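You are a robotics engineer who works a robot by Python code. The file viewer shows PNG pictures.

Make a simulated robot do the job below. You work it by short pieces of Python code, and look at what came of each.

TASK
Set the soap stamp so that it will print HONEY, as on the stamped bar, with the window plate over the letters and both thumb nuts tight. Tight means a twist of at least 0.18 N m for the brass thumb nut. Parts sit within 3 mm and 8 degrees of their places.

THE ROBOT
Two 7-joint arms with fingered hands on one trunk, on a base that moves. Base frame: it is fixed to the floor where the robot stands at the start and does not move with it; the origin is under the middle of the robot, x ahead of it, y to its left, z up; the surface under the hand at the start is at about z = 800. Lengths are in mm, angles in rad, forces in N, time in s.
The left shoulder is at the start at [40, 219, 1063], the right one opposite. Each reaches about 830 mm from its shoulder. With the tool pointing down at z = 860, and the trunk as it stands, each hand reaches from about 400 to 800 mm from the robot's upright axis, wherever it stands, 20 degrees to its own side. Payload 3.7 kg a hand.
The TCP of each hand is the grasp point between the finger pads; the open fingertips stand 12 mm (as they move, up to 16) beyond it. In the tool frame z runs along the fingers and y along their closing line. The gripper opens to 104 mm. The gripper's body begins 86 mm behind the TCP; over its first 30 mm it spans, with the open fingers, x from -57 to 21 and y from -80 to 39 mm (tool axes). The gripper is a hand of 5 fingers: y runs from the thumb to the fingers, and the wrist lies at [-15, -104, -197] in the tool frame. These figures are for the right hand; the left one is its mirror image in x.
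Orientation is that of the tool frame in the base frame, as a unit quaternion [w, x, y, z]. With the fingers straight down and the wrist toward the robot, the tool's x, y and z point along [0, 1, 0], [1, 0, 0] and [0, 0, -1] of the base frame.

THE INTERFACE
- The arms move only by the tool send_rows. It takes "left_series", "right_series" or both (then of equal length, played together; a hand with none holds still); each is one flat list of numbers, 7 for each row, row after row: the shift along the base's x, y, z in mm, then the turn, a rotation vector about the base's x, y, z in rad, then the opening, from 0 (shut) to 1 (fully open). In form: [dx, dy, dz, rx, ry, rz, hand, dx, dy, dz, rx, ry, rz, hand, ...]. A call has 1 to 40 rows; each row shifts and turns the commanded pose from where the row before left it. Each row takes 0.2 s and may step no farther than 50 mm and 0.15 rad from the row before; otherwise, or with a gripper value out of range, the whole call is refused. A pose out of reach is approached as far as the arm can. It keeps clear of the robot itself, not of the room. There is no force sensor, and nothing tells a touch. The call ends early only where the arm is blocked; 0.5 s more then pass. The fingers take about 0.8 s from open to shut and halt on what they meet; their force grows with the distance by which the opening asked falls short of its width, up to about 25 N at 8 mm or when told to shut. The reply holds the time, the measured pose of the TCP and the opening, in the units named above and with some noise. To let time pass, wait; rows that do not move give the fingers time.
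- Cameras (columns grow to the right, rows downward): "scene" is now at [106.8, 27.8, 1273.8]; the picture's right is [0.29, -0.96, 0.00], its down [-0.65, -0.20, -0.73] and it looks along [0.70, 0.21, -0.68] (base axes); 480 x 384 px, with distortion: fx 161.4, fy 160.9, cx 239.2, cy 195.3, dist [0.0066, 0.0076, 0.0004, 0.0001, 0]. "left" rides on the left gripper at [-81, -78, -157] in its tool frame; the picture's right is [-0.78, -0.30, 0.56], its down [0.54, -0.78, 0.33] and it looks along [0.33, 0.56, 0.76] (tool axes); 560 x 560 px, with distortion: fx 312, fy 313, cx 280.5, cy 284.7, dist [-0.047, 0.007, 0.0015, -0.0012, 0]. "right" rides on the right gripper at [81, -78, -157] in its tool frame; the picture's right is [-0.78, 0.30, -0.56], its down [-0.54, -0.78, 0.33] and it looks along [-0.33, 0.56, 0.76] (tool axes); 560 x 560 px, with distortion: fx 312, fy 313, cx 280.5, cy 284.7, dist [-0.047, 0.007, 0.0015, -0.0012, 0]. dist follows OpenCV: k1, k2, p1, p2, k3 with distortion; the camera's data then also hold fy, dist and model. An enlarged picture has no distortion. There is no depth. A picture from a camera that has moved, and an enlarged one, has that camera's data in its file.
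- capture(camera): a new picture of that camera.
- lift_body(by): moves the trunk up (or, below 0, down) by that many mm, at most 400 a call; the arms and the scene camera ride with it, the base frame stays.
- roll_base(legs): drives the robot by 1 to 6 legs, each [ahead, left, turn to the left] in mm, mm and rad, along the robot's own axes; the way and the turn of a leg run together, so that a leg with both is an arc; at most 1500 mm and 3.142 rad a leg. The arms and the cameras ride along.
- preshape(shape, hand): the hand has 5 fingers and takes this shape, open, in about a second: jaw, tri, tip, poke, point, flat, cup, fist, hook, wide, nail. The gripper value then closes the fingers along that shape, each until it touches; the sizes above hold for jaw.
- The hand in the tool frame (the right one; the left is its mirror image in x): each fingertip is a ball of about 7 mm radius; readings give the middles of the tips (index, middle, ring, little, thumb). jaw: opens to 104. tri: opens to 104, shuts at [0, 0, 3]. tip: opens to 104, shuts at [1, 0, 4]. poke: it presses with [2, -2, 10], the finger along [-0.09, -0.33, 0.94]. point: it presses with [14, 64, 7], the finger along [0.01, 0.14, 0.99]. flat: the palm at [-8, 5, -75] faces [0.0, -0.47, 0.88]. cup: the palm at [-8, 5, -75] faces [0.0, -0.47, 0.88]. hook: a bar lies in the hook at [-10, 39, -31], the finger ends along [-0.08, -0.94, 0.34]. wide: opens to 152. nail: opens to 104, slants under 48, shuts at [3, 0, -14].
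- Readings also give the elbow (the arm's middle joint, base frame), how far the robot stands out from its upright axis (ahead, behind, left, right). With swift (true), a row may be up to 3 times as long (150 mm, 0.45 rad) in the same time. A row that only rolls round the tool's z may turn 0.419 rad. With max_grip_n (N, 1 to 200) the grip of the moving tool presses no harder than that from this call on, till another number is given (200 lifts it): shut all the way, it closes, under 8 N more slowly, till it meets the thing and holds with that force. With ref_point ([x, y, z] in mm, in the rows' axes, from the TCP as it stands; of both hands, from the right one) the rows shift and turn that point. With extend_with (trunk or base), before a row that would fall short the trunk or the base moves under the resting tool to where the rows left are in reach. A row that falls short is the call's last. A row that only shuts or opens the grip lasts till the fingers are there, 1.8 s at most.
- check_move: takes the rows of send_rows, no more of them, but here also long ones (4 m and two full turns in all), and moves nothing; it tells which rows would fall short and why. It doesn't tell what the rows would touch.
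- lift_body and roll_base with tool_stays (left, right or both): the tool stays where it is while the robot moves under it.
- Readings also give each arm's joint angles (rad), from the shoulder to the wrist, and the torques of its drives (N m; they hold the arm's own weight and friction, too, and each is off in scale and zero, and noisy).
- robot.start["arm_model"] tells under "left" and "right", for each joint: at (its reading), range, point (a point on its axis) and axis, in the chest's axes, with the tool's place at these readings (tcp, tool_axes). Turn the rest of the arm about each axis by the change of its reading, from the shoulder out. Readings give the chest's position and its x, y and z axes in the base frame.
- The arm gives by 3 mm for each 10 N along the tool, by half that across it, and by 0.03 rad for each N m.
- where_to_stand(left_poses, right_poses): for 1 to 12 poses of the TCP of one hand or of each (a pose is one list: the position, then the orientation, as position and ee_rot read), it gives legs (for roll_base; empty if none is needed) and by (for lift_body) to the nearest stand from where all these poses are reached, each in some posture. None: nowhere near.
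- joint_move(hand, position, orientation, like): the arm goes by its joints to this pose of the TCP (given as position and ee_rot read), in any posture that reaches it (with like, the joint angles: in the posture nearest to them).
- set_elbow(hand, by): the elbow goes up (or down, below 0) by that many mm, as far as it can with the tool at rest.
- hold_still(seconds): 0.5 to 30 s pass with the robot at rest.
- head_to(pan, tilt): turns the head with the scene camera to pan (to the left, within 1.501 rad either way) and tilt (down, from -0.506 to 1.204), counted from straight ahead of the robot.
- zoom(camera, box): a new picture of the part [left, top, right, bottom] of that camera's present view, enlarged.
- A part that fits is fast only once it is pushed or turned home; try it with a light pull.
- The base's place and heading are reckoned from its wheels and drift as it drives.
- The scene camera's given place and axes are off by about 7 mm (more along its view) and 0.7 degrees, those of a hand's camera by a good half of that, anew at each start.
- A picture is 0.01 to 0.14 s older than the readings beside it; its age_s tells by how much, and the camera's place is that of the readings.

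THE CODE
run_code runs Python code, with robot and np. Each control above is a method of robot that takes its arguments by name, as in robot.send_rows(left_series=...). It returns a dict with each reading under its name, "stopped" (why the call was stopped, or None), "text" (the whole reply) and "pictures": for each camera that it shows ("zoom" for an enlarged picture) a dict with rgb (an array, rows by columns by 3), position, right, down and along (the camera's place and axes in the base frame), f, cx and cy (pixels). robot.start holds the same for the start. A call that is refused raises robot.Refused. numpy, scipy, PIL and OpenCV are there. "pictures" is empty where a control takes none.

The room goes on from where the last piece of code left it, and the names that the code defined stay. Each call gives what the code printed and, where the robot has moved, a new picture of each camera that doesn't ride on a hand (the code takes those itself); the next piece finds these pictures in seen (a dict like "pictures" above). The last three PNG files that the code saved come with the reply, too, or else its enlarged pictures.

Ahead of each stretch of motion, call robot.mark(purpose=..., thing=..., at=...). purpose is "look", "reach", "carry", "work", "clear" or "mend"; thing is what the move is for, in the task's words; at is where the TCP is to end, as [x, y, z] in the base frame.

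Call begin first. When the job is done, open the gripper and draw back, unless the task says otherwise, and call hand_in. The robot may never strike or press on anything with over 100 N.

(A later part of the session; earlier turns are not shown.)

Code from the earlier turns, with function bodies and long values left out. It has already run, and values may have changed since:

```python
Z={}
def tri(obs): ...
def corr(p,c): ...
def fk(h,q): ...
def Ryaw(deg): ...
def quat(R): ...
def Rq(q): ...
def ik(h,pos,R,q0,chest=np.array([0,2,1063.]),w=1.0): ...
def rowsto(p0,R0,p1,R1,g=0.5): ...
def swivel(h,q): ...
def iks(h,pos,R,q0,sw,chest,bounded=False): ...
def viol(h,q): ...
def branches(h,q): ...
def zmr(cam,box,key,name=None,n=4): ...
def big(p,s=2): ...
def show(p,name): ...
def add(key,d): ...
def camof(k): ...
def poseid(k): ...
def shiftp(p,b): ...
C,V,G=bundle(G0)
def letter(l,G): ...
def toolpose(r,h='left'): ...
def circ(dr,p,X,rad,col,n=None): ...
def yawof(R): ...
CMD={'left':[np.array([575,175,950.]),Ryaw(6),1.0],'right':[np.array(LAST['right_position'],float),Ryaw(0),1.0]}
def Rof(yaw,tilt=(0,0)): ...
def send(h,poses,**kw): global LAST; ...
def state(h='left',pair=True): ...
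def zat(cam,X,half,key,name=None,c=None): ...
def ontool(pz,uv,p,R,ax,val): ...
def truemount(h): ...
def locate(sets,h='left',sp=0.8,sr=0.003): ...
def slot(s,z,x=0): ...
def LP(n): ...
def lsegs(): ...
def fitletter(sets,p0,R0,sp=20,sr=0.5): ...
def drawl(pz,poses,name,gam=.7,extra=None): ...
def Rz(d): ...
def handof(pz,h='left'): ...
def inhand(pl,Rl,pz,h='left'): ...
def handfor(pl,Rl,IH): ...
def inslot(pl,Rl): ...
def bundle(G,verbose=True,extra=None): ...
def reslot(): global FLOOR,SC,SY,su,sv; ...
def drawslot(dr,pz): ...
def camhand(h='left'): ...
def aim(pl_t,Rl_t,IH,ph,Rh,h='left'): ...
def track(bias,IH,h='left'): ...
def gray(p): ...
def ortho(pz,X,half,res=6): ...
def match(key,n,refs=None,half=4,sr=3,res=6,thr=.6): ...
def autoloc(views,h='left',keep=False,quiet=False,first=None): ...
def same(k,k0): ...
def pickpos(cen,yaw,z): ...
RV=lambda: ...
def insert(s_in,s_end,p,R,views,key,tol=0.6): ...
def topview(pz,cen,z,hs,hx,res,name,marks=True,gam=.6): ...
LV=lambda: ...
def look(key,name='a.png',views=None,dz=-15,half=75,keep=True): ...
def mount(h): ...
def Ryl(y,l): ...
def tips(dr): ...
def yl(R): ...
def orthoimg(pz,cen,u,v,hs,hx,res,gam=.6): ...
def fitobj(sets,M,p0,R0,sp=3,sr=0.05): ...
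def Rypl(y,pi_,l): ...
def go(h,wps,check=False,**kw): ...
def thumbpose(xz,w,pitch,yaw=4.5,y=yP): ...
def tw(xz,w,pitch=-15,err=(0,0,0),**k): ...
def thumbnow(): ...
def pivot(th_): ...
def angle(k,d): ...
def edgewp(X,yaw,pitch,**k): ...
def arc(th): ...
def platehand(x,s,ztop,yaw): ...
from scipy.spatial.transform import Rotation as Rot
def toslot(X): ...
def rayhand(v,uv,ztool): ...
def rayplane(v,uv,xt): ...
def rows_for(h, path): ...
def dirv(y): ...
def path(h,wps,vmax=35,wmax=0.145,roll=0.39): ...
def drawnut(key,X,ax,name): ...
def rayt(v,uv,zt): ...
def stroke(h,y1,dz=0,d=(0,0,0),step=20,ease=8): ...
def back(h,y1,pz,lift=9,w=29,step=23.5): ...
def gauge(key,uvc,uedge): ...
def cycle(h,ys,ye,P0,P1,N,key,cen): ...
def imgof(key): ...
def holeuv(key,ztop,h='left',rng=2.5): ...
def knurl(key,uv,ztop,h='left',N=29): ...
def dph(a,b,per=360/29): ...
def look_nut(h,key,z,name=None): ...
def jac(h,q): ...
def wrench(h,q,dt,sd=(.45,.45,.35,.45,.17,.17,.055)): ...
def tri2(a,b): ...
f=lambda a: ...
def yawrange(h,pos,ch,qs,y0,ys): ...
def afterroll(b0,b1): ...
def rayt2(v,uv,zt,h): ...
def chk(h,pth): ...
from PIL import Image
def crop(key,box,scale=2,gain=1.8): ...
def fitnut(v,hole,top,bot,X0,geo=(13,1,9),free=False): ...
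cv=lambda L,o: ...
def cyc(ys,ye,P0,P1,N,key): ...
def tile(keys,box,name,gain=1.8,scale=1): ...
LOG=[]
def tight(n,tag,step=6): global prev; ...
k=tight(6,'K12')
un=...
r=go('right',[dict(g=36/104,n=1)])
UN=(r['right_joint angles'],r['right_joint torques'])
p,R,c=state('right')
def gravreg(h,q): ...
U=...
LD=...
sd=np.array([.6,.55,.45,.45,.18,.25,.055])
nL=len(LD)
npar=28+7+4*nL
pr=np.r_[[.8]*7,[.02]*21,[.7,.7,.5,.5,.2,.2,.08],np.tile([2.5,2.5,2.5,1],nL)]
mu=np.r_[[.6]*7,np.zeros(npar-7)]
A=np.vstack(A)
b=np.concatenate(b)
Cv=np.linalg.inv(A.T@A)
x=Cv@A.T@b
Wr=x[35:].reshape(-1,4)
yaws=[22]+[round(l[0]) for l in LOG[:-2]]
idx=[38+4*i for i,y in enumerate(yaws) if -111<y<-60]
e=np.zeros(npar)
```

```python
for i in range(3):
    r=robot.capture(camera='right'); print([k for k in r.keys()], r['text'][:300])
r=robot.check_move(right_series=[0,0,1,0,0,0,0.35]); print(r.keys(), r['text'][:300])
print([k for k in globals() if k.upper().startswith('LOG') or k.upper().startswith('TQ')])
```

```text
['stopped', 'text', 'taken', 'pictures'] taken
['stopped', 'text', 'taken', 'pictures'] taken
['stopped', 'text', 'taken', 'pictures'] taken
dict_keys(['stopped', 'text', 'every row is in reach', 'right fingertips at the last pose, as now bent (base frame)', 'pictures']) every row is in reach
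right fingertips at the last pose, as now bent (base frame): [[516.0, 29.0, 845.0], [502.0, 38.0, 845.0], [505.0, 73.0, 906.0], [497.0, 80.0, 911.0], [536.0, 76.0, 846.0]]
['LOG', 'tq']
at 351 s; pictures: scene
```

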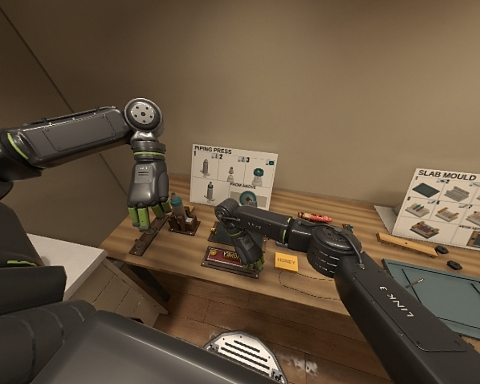

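```python
robot.mark(purpose='work',thing='second brass thumb nut',at=[524.3,55.4,848])
P0=np.array([524.4,56.3,846.4])
wp=back('right',20,P0)[1:]
wp[0]['g']=30/104
r=go('right',wp,max_grip_n=200)
U2=[(r['right_joint angles'],r['right_joint torques'])]; print('open',r['right_joint torques'],r['right_position'])
r=go('right',[dict(g=0,n=1),dict(n=3)],max_grip_n=200)
print('grip',r['right_gripper_width'],r['right_fingertips'],r['right_position'],r['right_joint torques'])
zat('right',CMD['right'][0]+[-1,-1,-1],60,'K14','K14.png')
prev=knurl('K14',None,handof(V['K14'],'right')[0][2]-0.9,'right',N=30)
n0=len(LOG)
k=tight(6,'K15'); show(Z[k],k+'.png')
```

```text
open [11.73, 0.11, 6.27, 1.66, -0.91, 0.25, 0.08] [523.5, 54.3, 849.4]
grip 17.3 [[10.1, 14.9, 3.3], [-8.9, 15.6, 2.3], [-24.5, -6.9, -62.7], [-36.1, -7.0, -69.1], [1.4, -16.3, 2.5]] [523.0, 54.1, 849.1] [13.54, -0.31, 6.7, 1.14, -1.2, 0.44, 0.09]
K14 uv [607. 546.] amp 1.7 phase world 8.7 hand 0.7 yaw 20.1
K15_0 uv [606. 539.] amp 1.7 phase world 8.7 hand 6.5 yaw 14.1
   yaw 14 nut turned -0.1 w 16.9 [10.1, 14.9, 3.3] [-8.4, 16.3, 3.7] [-2.2, -16.4, 1.9] [12.12, -0.43, 5.91, 2.44, -0.89, 0.38, 0.2] [523.6, 54.2, 847.9]
K15_1 uv [589. 540.] amp 1.5 phase world 8.3 hand 0.4 yaw 7.9
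   yaw 8 nut turned -0.3 w 16.9 [10.1, 14.9, 3.3] [-8.0, 15.7, 3.8] [-3.1, -15.2, 2.4] [12.13, -0.33, 5.81, 2.0, -0.6, 0.69, 0.11] [523.3, 54.5, 847.6]
K15_2 uv [596. 536.] amp 1.8 phase world 8.1 hand 5.8 yaw 2.3
   yaw 2 nut turned -0.2 w 16.5 [8.1, 16.3, 4.2] [-10.5, 13.3, 3.5] [-3.1, -15.2, 2.4] [12.02, -1.61, 6.79, 0.99, -1.01, 0.33, 0.25] [522.2, 52.8, 848.2]
K15_3 uv [594. 533.] amp 1.8 phase world 7.9 hand 11.4 yaw -3.5
   yaw -4 nut turned -0.2 w 16.4 [8.6, 16.3, 4.3] [-8.3, 13.8, 2.8] [-3.1, -15.2, 2.4] [11.48, -1.91, 6.45, 1.39, -0.96, 0.11, 0.42] [522.3, 52.4, 848.3]
K15_4 uv [580. 518.] amp 2.0 phase world 7.2 hand 4.9 yaw -9.7
   yaw -10 nut turned -0.7 w 15.2 [10.1, 15.0, 4.3] [-8.3, 13.8, 2.8] [-4.4, -15.2, 1.9] [11.81, -2.14, 7.15, 1.99, -1.06, -0.15, 0.44] [520.8, 51.7, 848.2]
K15_5 uv [571. 551.] amp 1.9 phase world 6.9 hand 10.7 yaw -15.8
   yaw -16 nut turned -0.3 w 16.4 [7.6, 15.7, 3.3] [-9.4, 13.3, 2.9] [1.2, -16.1, 3.3] [11.8, -0.94, 5.87, 2.08, -0.87, 0.49, 0.37] [523.3, 55.3, 847.8]
at 359 s; pictures: scene, K14.png, K15_5.png
```

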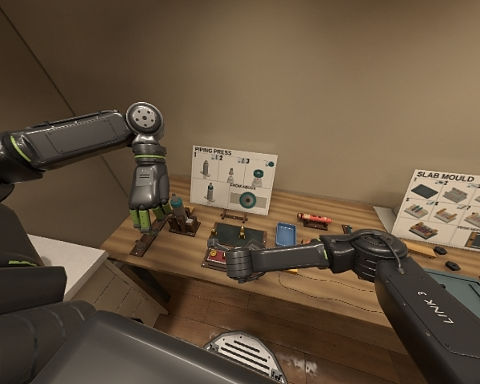

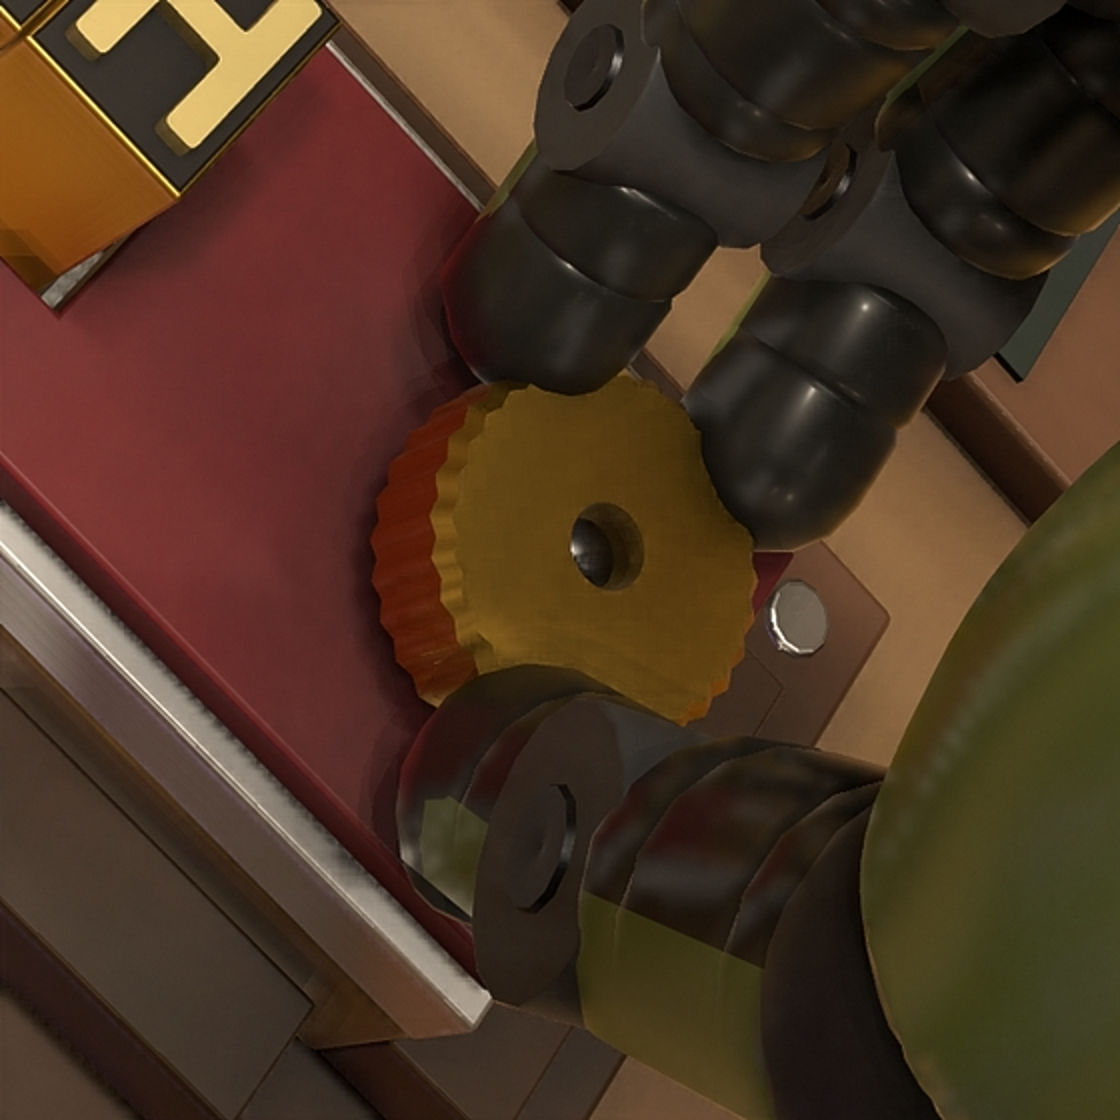

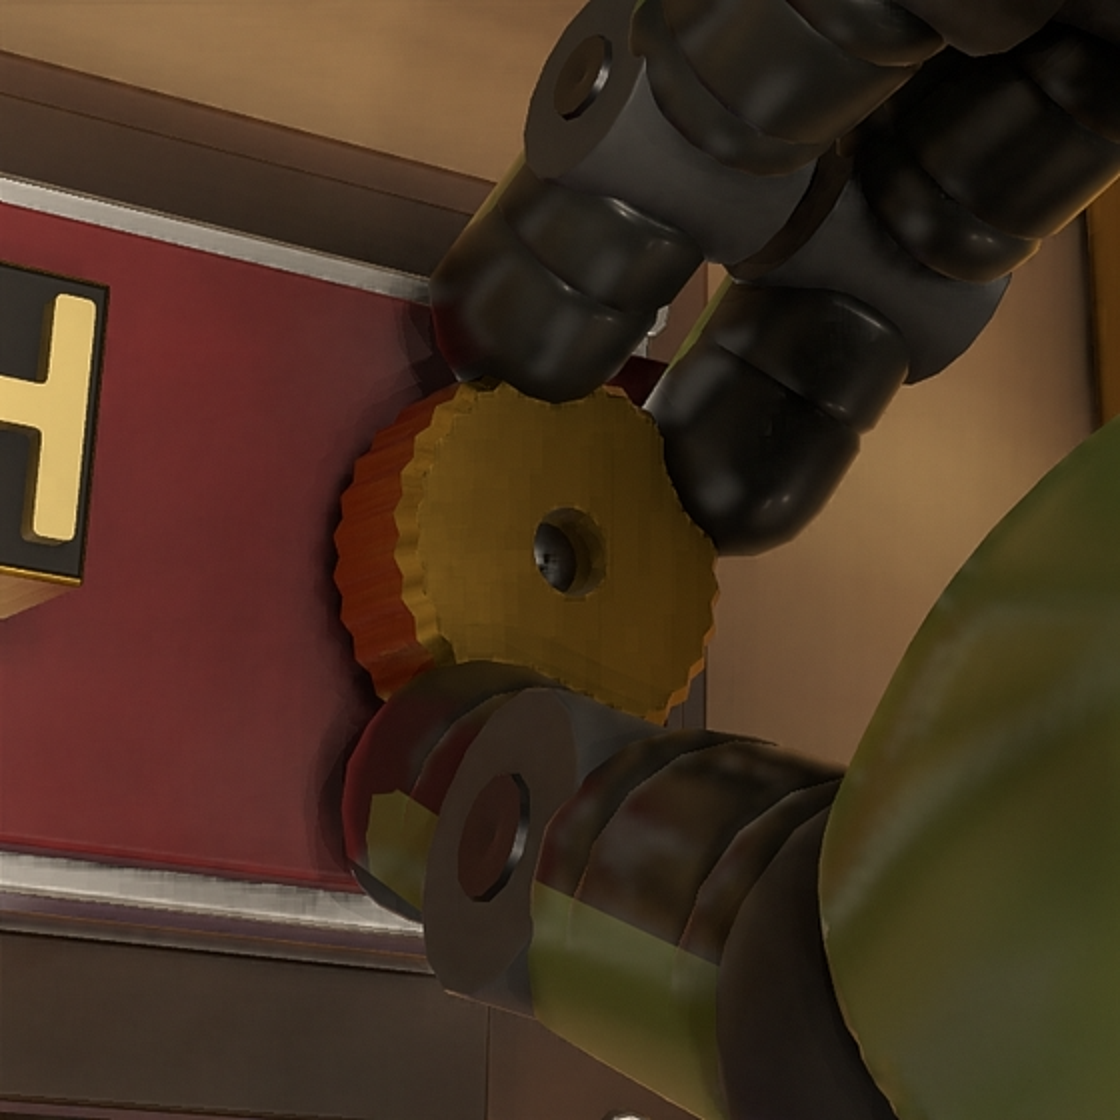

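```python
Lr=[LOG[-1][2]]
r=robot.hold_still(seconds=0.5); Lr.append(r['right_joint torques']); qL=r['right_joint angles']; print(r['right_joint torques'],r['right_position'],r['right_fingertips'])
robot.mark(purpose='clear',thing='second brass thumb nut',at=[524,56,848])
r=go('right',[dict(g=38/104,n=1)]); Ur=[r['right_joint torques']]; print(r['right_joint torques'],r['right_position'])
r=robot.hold_still(seconds=0.5); LAST=r; Ur.append(r['right_joint torques']); print(r['right_joint torques'])
wrench('right',qL,np.mean(Lr,0)-np.mean(Ur,0))
for l in LOG[-3:]: wrench('right',l[1],np.array(l[2])-np.mean(Ur,0))
p,R,c=state('right'); zat('right',p+[0,0,-3],60,'K16','K16.png',c=c)
knurl('K16',None,handof(V['K16'],'right')[0][2]-0.9,'right',N=30)
```

```text
[12.2, -0.49, 5.79, 1.77, -0.75, 0.83, 0.34] [523.2, 55.1, 847.8] [[7.6, 15.7, 3.3], [-9.4, 13.3, 2.9], [-25.2, -3.9, -64.9], [-36.5, -5.8, -70.6], [1.2, -16.1, 3.3]]
[11.34, -1.4, 5.69, 2.17, -0.73, 0.54, 0.09] [523.3, 54.7, 847.5]
[11.88, -1.85, 5.6, 2.36, -0.69, 0.61, 0.07]
F [ 1.   0.2 -0.3] Tz -0.31 sd [0.82 0.61 1.14 0.07] res [ 0.3  0.9  0.1  0.6  0.1 -0.5  0. ]
F [ 1.7  3.2 -2. ] Tz -0.28 sd [0.85 0.66 1.2  0.07] res [-0.2  0.4  0.8 -0.5  0.5 -0.2 -0.2]
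F [ 1.1  3.9 -0.3] Tz -0.27 sd [0.83 0.63 1.17 0.07] res [-0.2  1.3  1.2 -0.1  0.6 -0.7 -0.2]
F [ 1.1  0.9 -0.8] Tz -0.30 sd [0.82 0.61 1.14 0.07] res [ 0.1  1.   0.1  0.9 -0.1 -0.5  0.1]
right t 360.8 cmd [524.4  56.3 846.4] -16.0 | cam-derived [522.8   55.09 849.09] -16.27 tilt [-0.31 -0.44] | read [523.2, 54.8, 847.6] w 40.4 tips [8.0, 26.1, 3.2] [-1.0, -26.8, 2.0]
K16 uv [581. 541.] amp 2.1 phase world 7.7 hand 11.9 yaw -16.3
at 361 s; pictures: scene, K16.png
```

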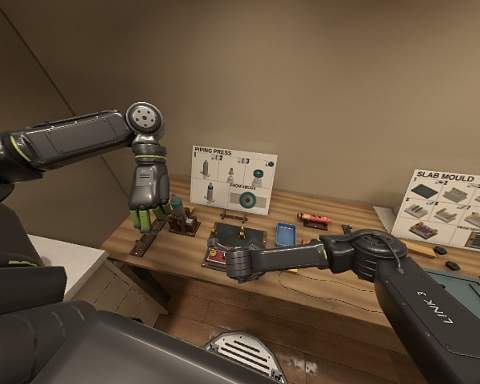

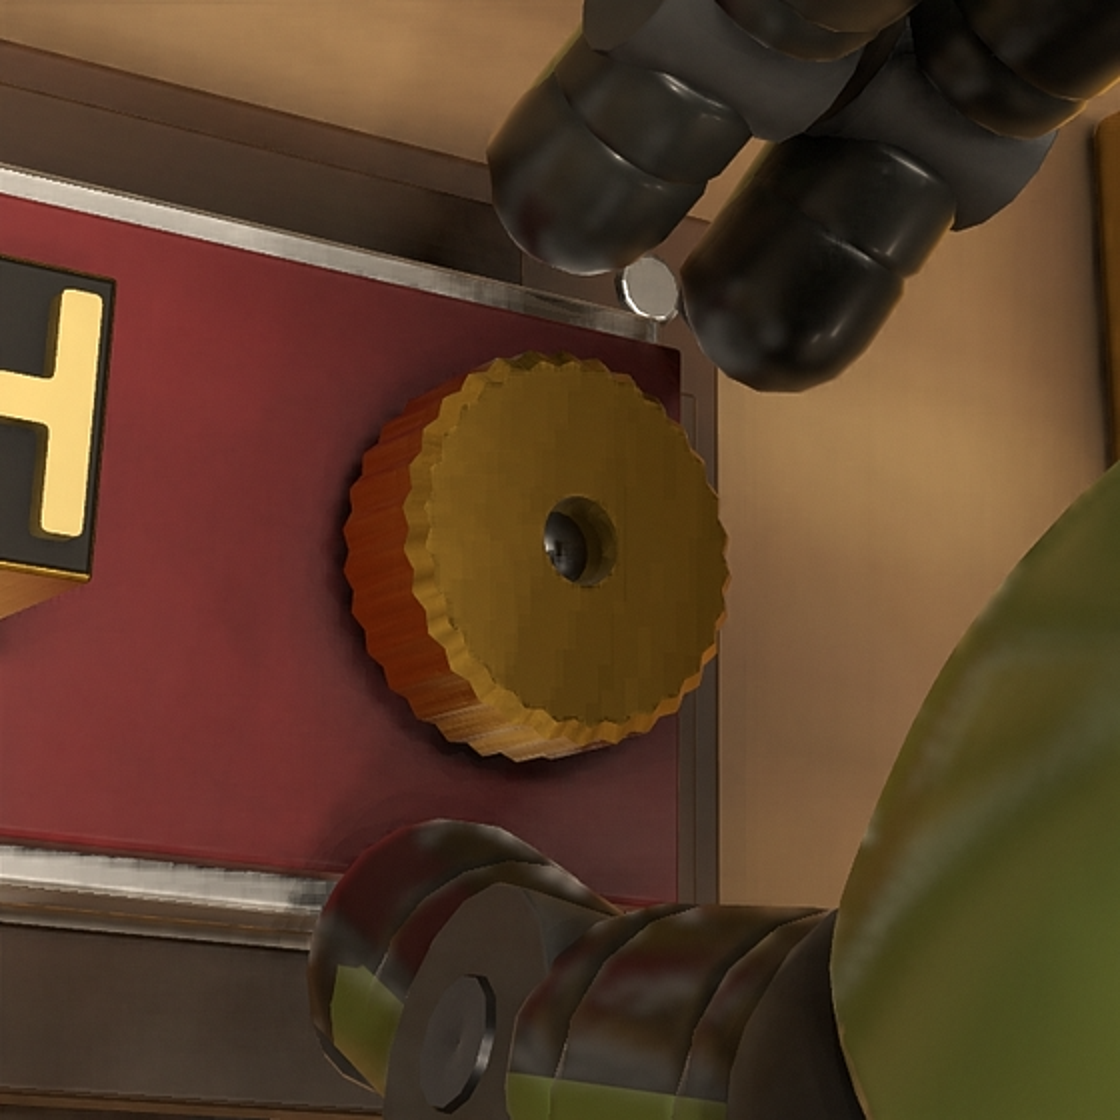

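```python
robot.mark(purpose='clear',thing='soap stamp',at=[505,-110,1010])
P=CMD['right'][0].copy()
wp=[dict(p=P+[0,0,10],n=1),dict(p=P+[0,-2,35],n=1),dict(p=P+[-2,-15,70],g=0.55,n=1),dict(p=[510,-75,990],g=1.0,yaw=-4,n=4),dict(p=[506,-100,1005],yaw=0,n=1),dict(p=[505,-110,1010],n=1)]
go('right',wp,check=True)
r=go('right',wp,max_grip_n=200)
print(r['right_position'],r['right_gripper_width'],r['left_position'],r['left_gripper_width'])
zat('scene',[519,127,840],38,'SF','SF.png')
zat('scene',[600,60,810],95,'SF2','SF2.png')
zat('right',[519,127,840],110,'RF','RF.png')
```

```text
every row is in reach
right fingertips at the last pose, as now bent (base frame): [[529.0, -104.0, 1008.0], [529.0, -121.0, 1009.0], [496.0, -137.0, 1068.0], [495.0, -149.0, 1074.0], [476.0, -112.0, 1010.0]]
[502.8, -111.9, 1012.3] 102.6 [438.9, 292.7, 1110.2] 51.3
at 364 s; pictures: scene, SF.png, SF2.png, RF.png
```

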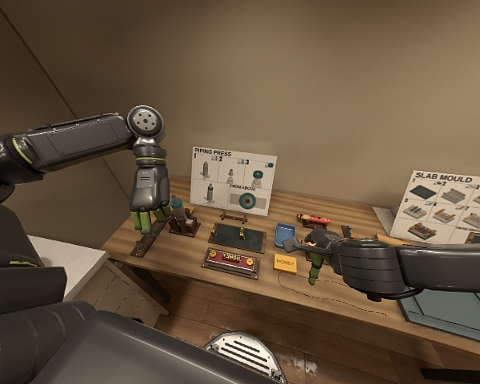

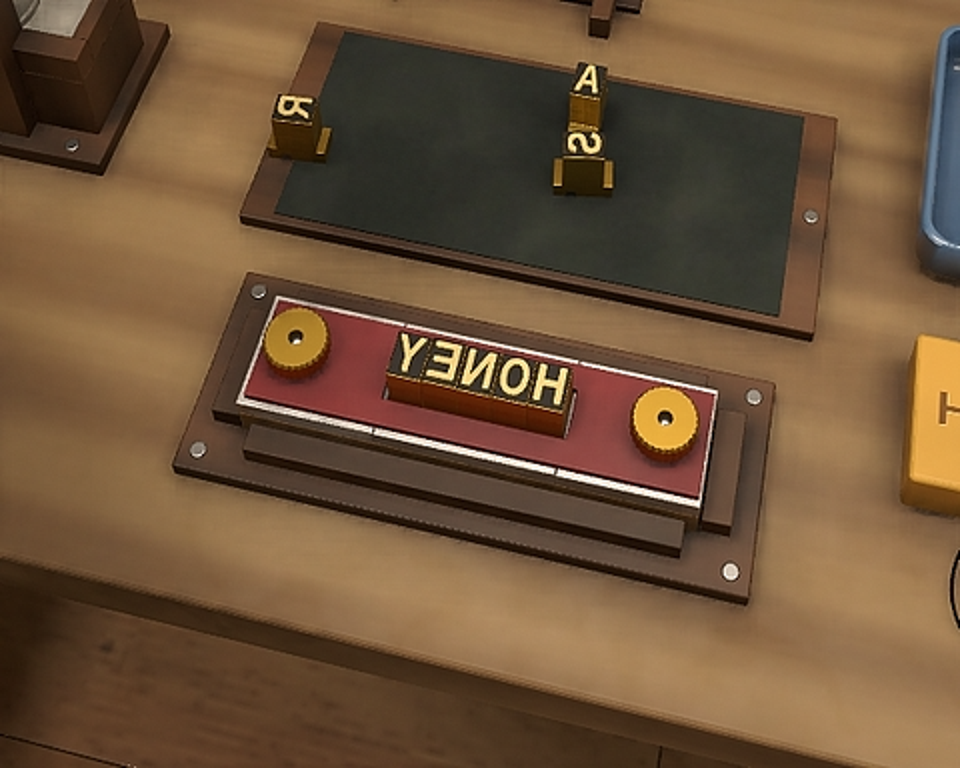

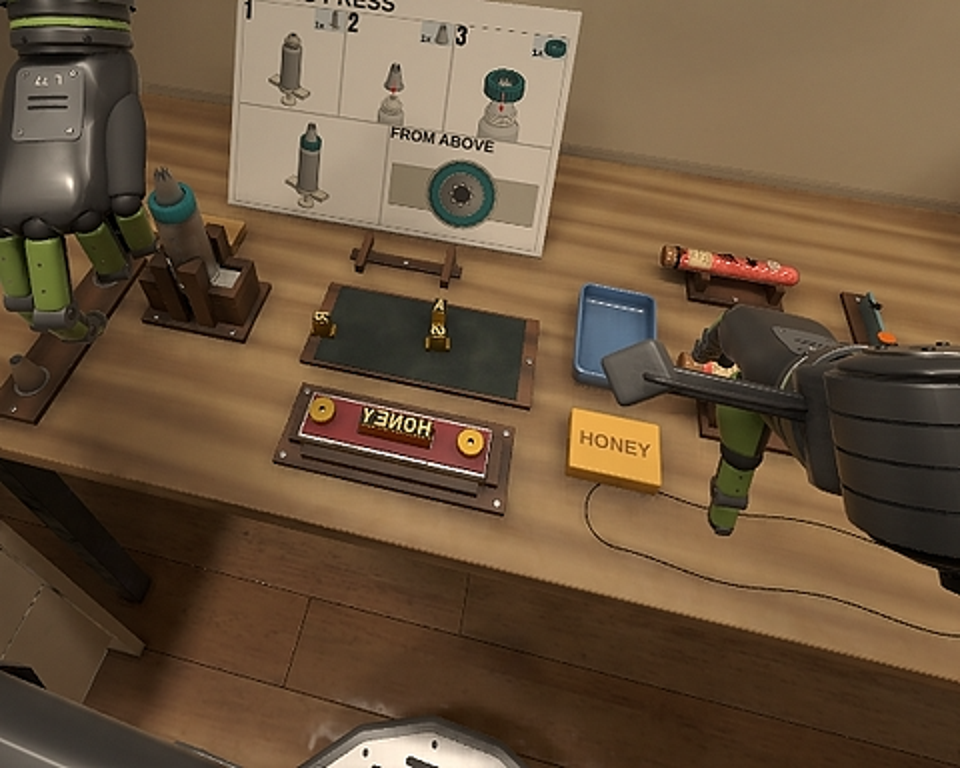

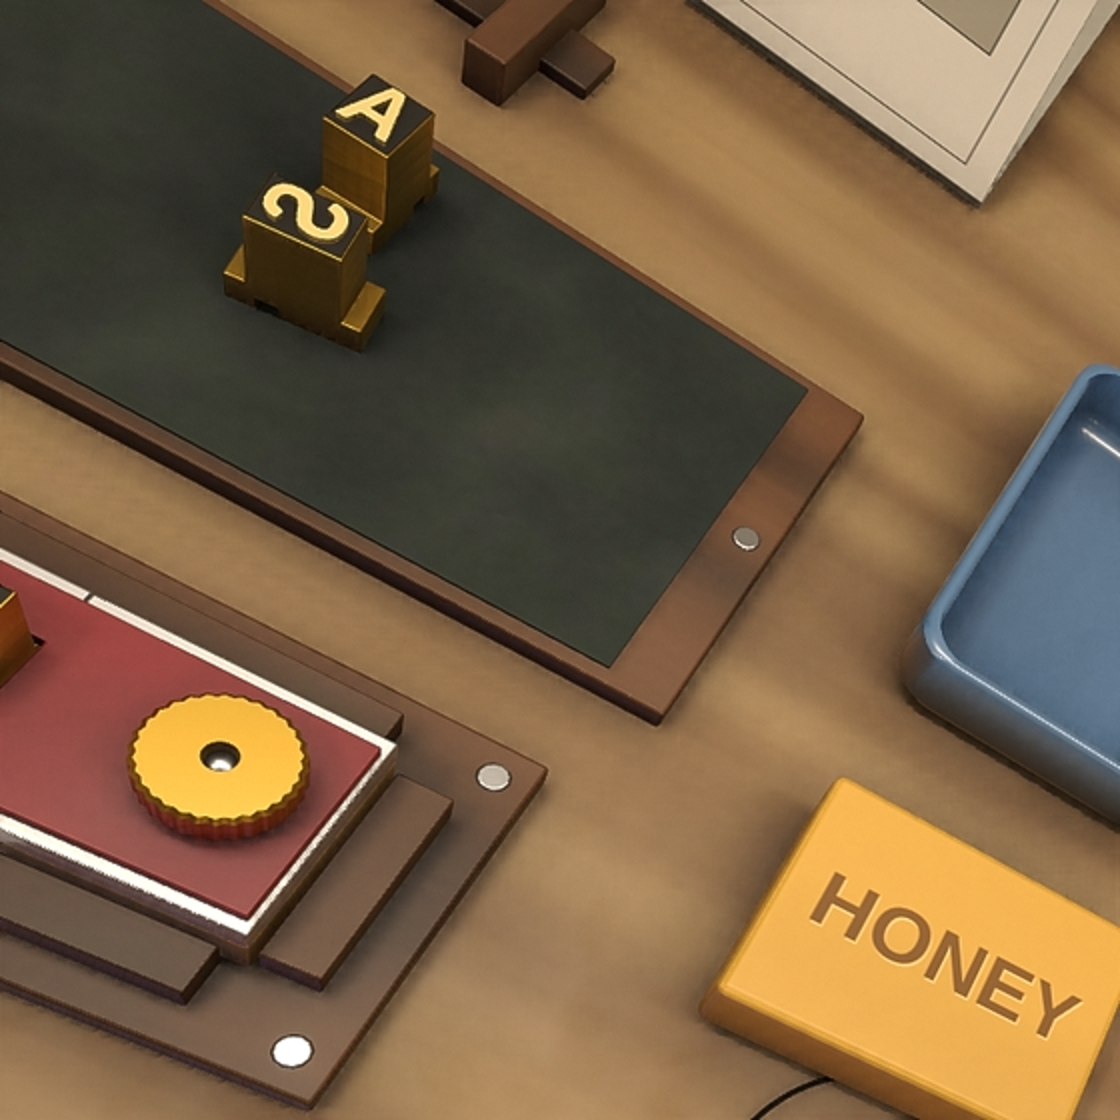

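```python
zat('scene',[519,127,840],27,'SG','SG.png')
zat('left',[519,150,840],90,'LG','LG.png')
im0=np.asarray(robot.start['pictures']['scene']['rgb']).astype(np.uint8); im1=np.asarray(robot.capture(camera='scene')['pictures']['scene']['rgb']).astype(np.uint8)
Image.fromarray(np.vstack([im0[100:340],im1[100:340]])).resize((1440,1440),Image.LANCZOS).save('cmp0.png')
```

```text
at 364 s; pictures: SG.png, LG.png, cmp0.png
```

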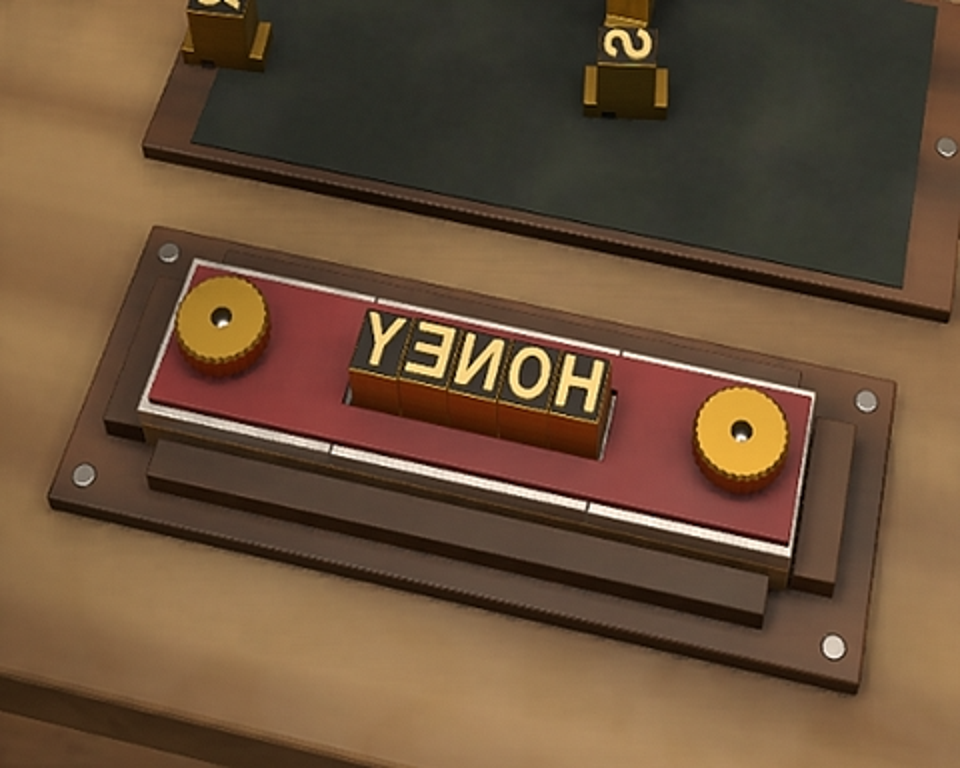

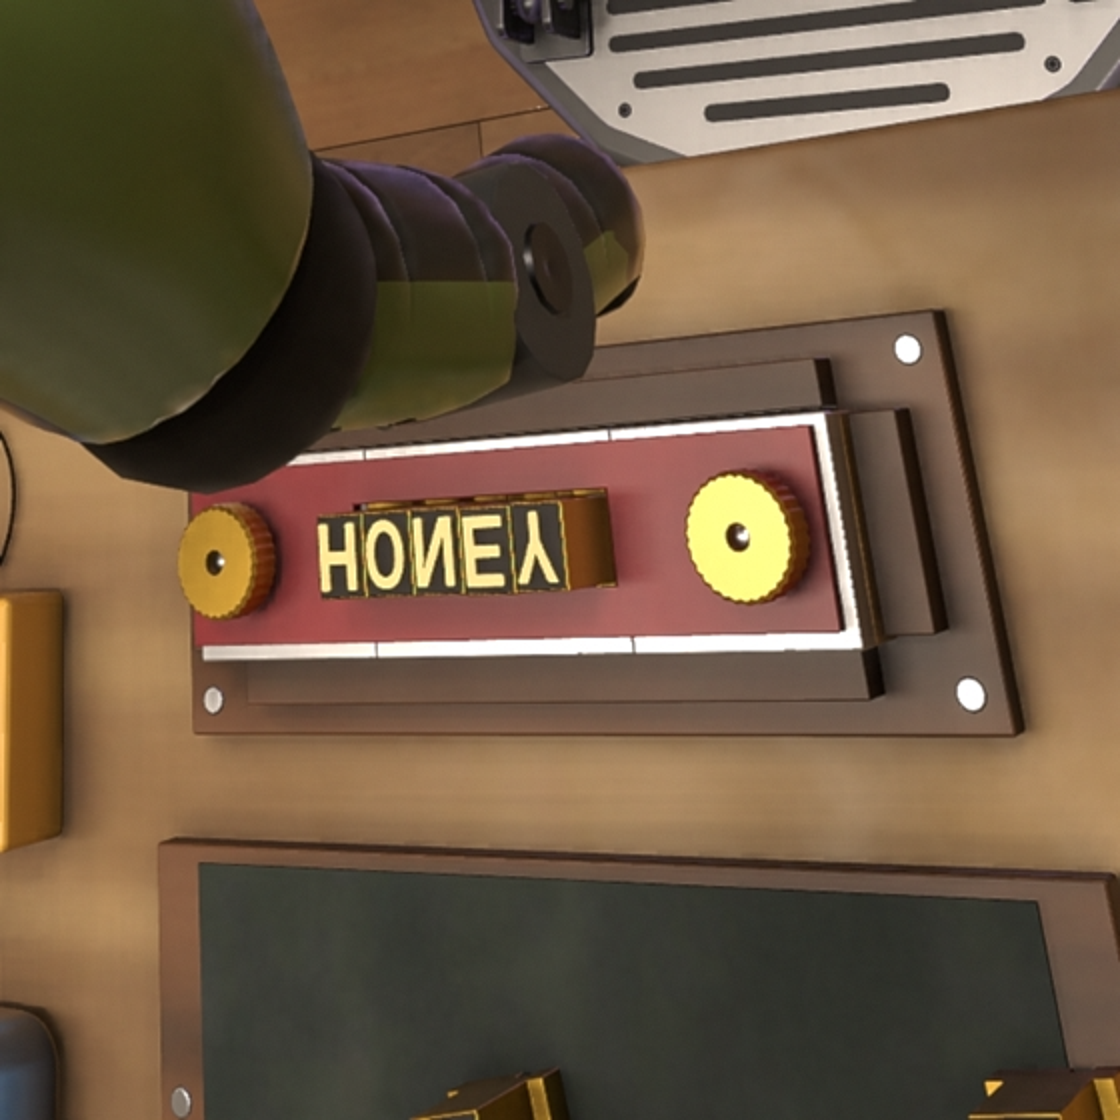

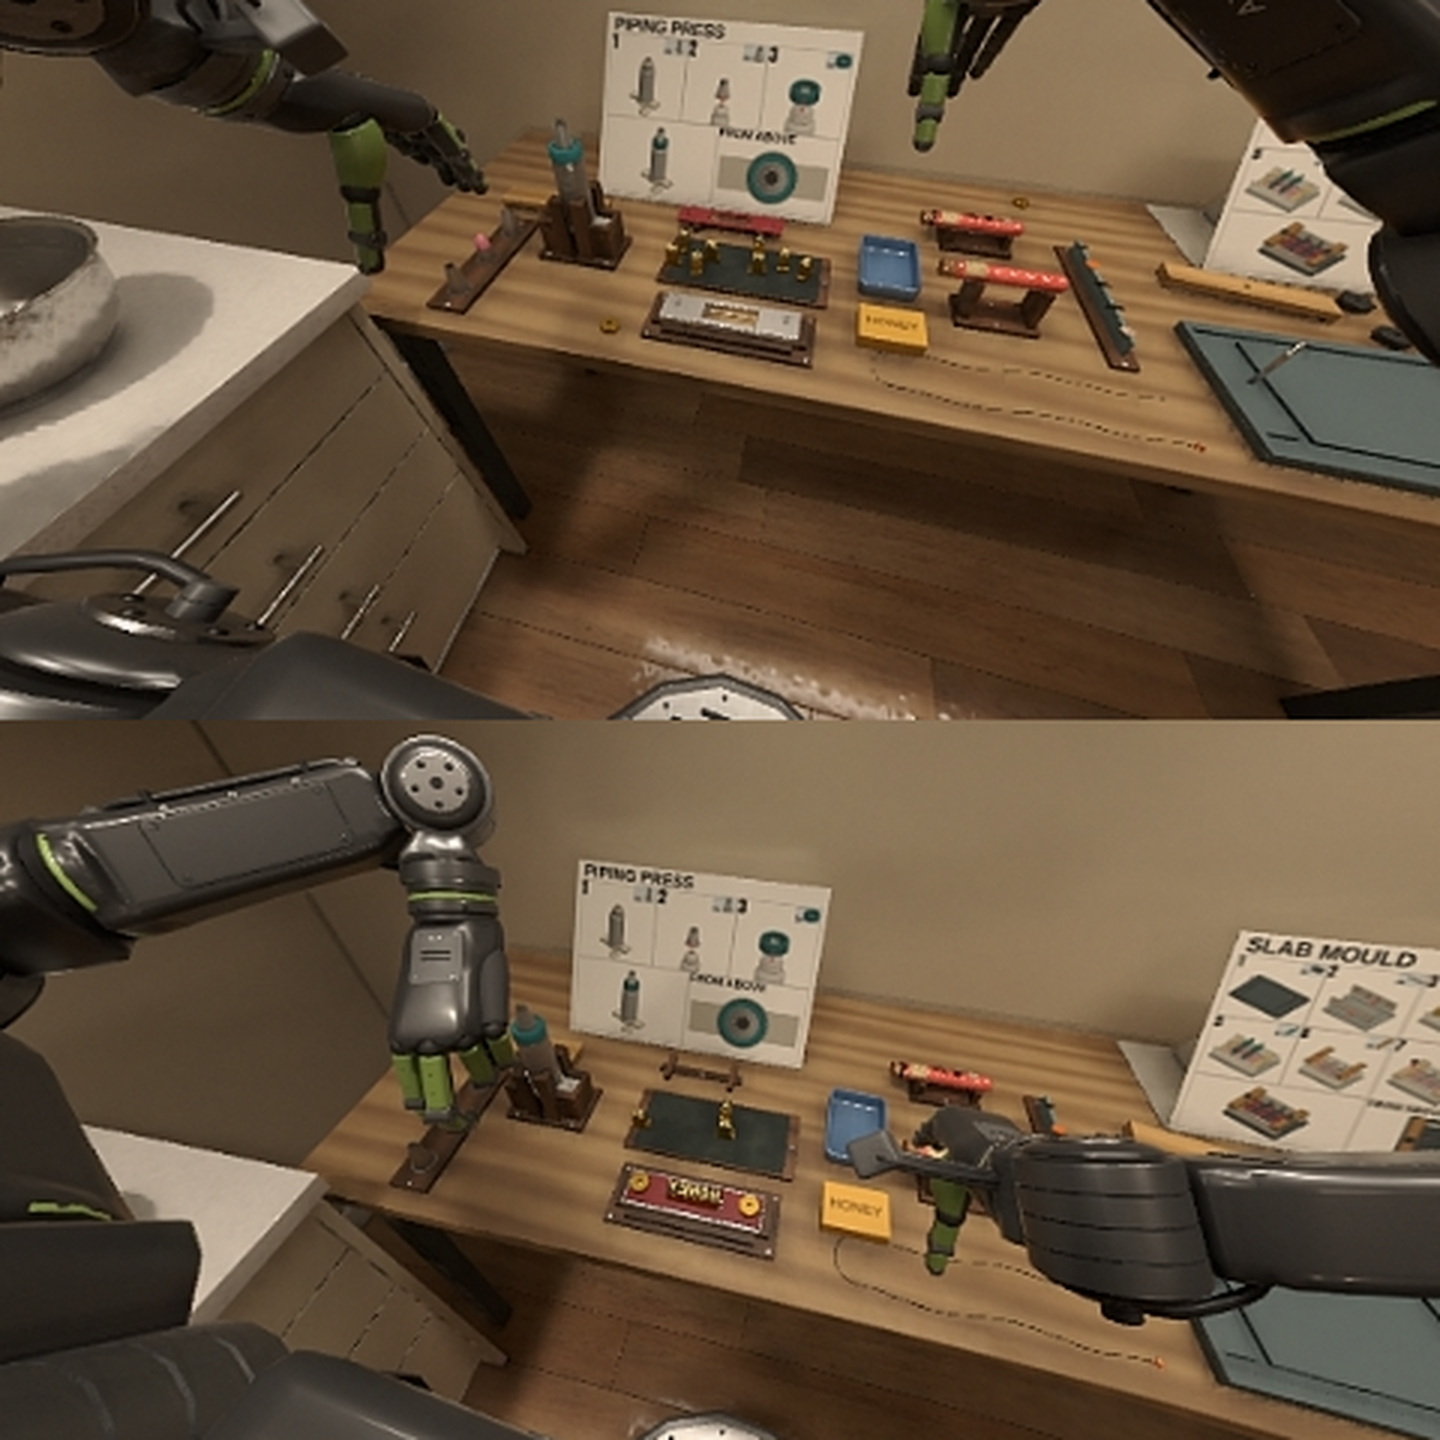

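Request:
hand_in()

```text
Handed in.
```

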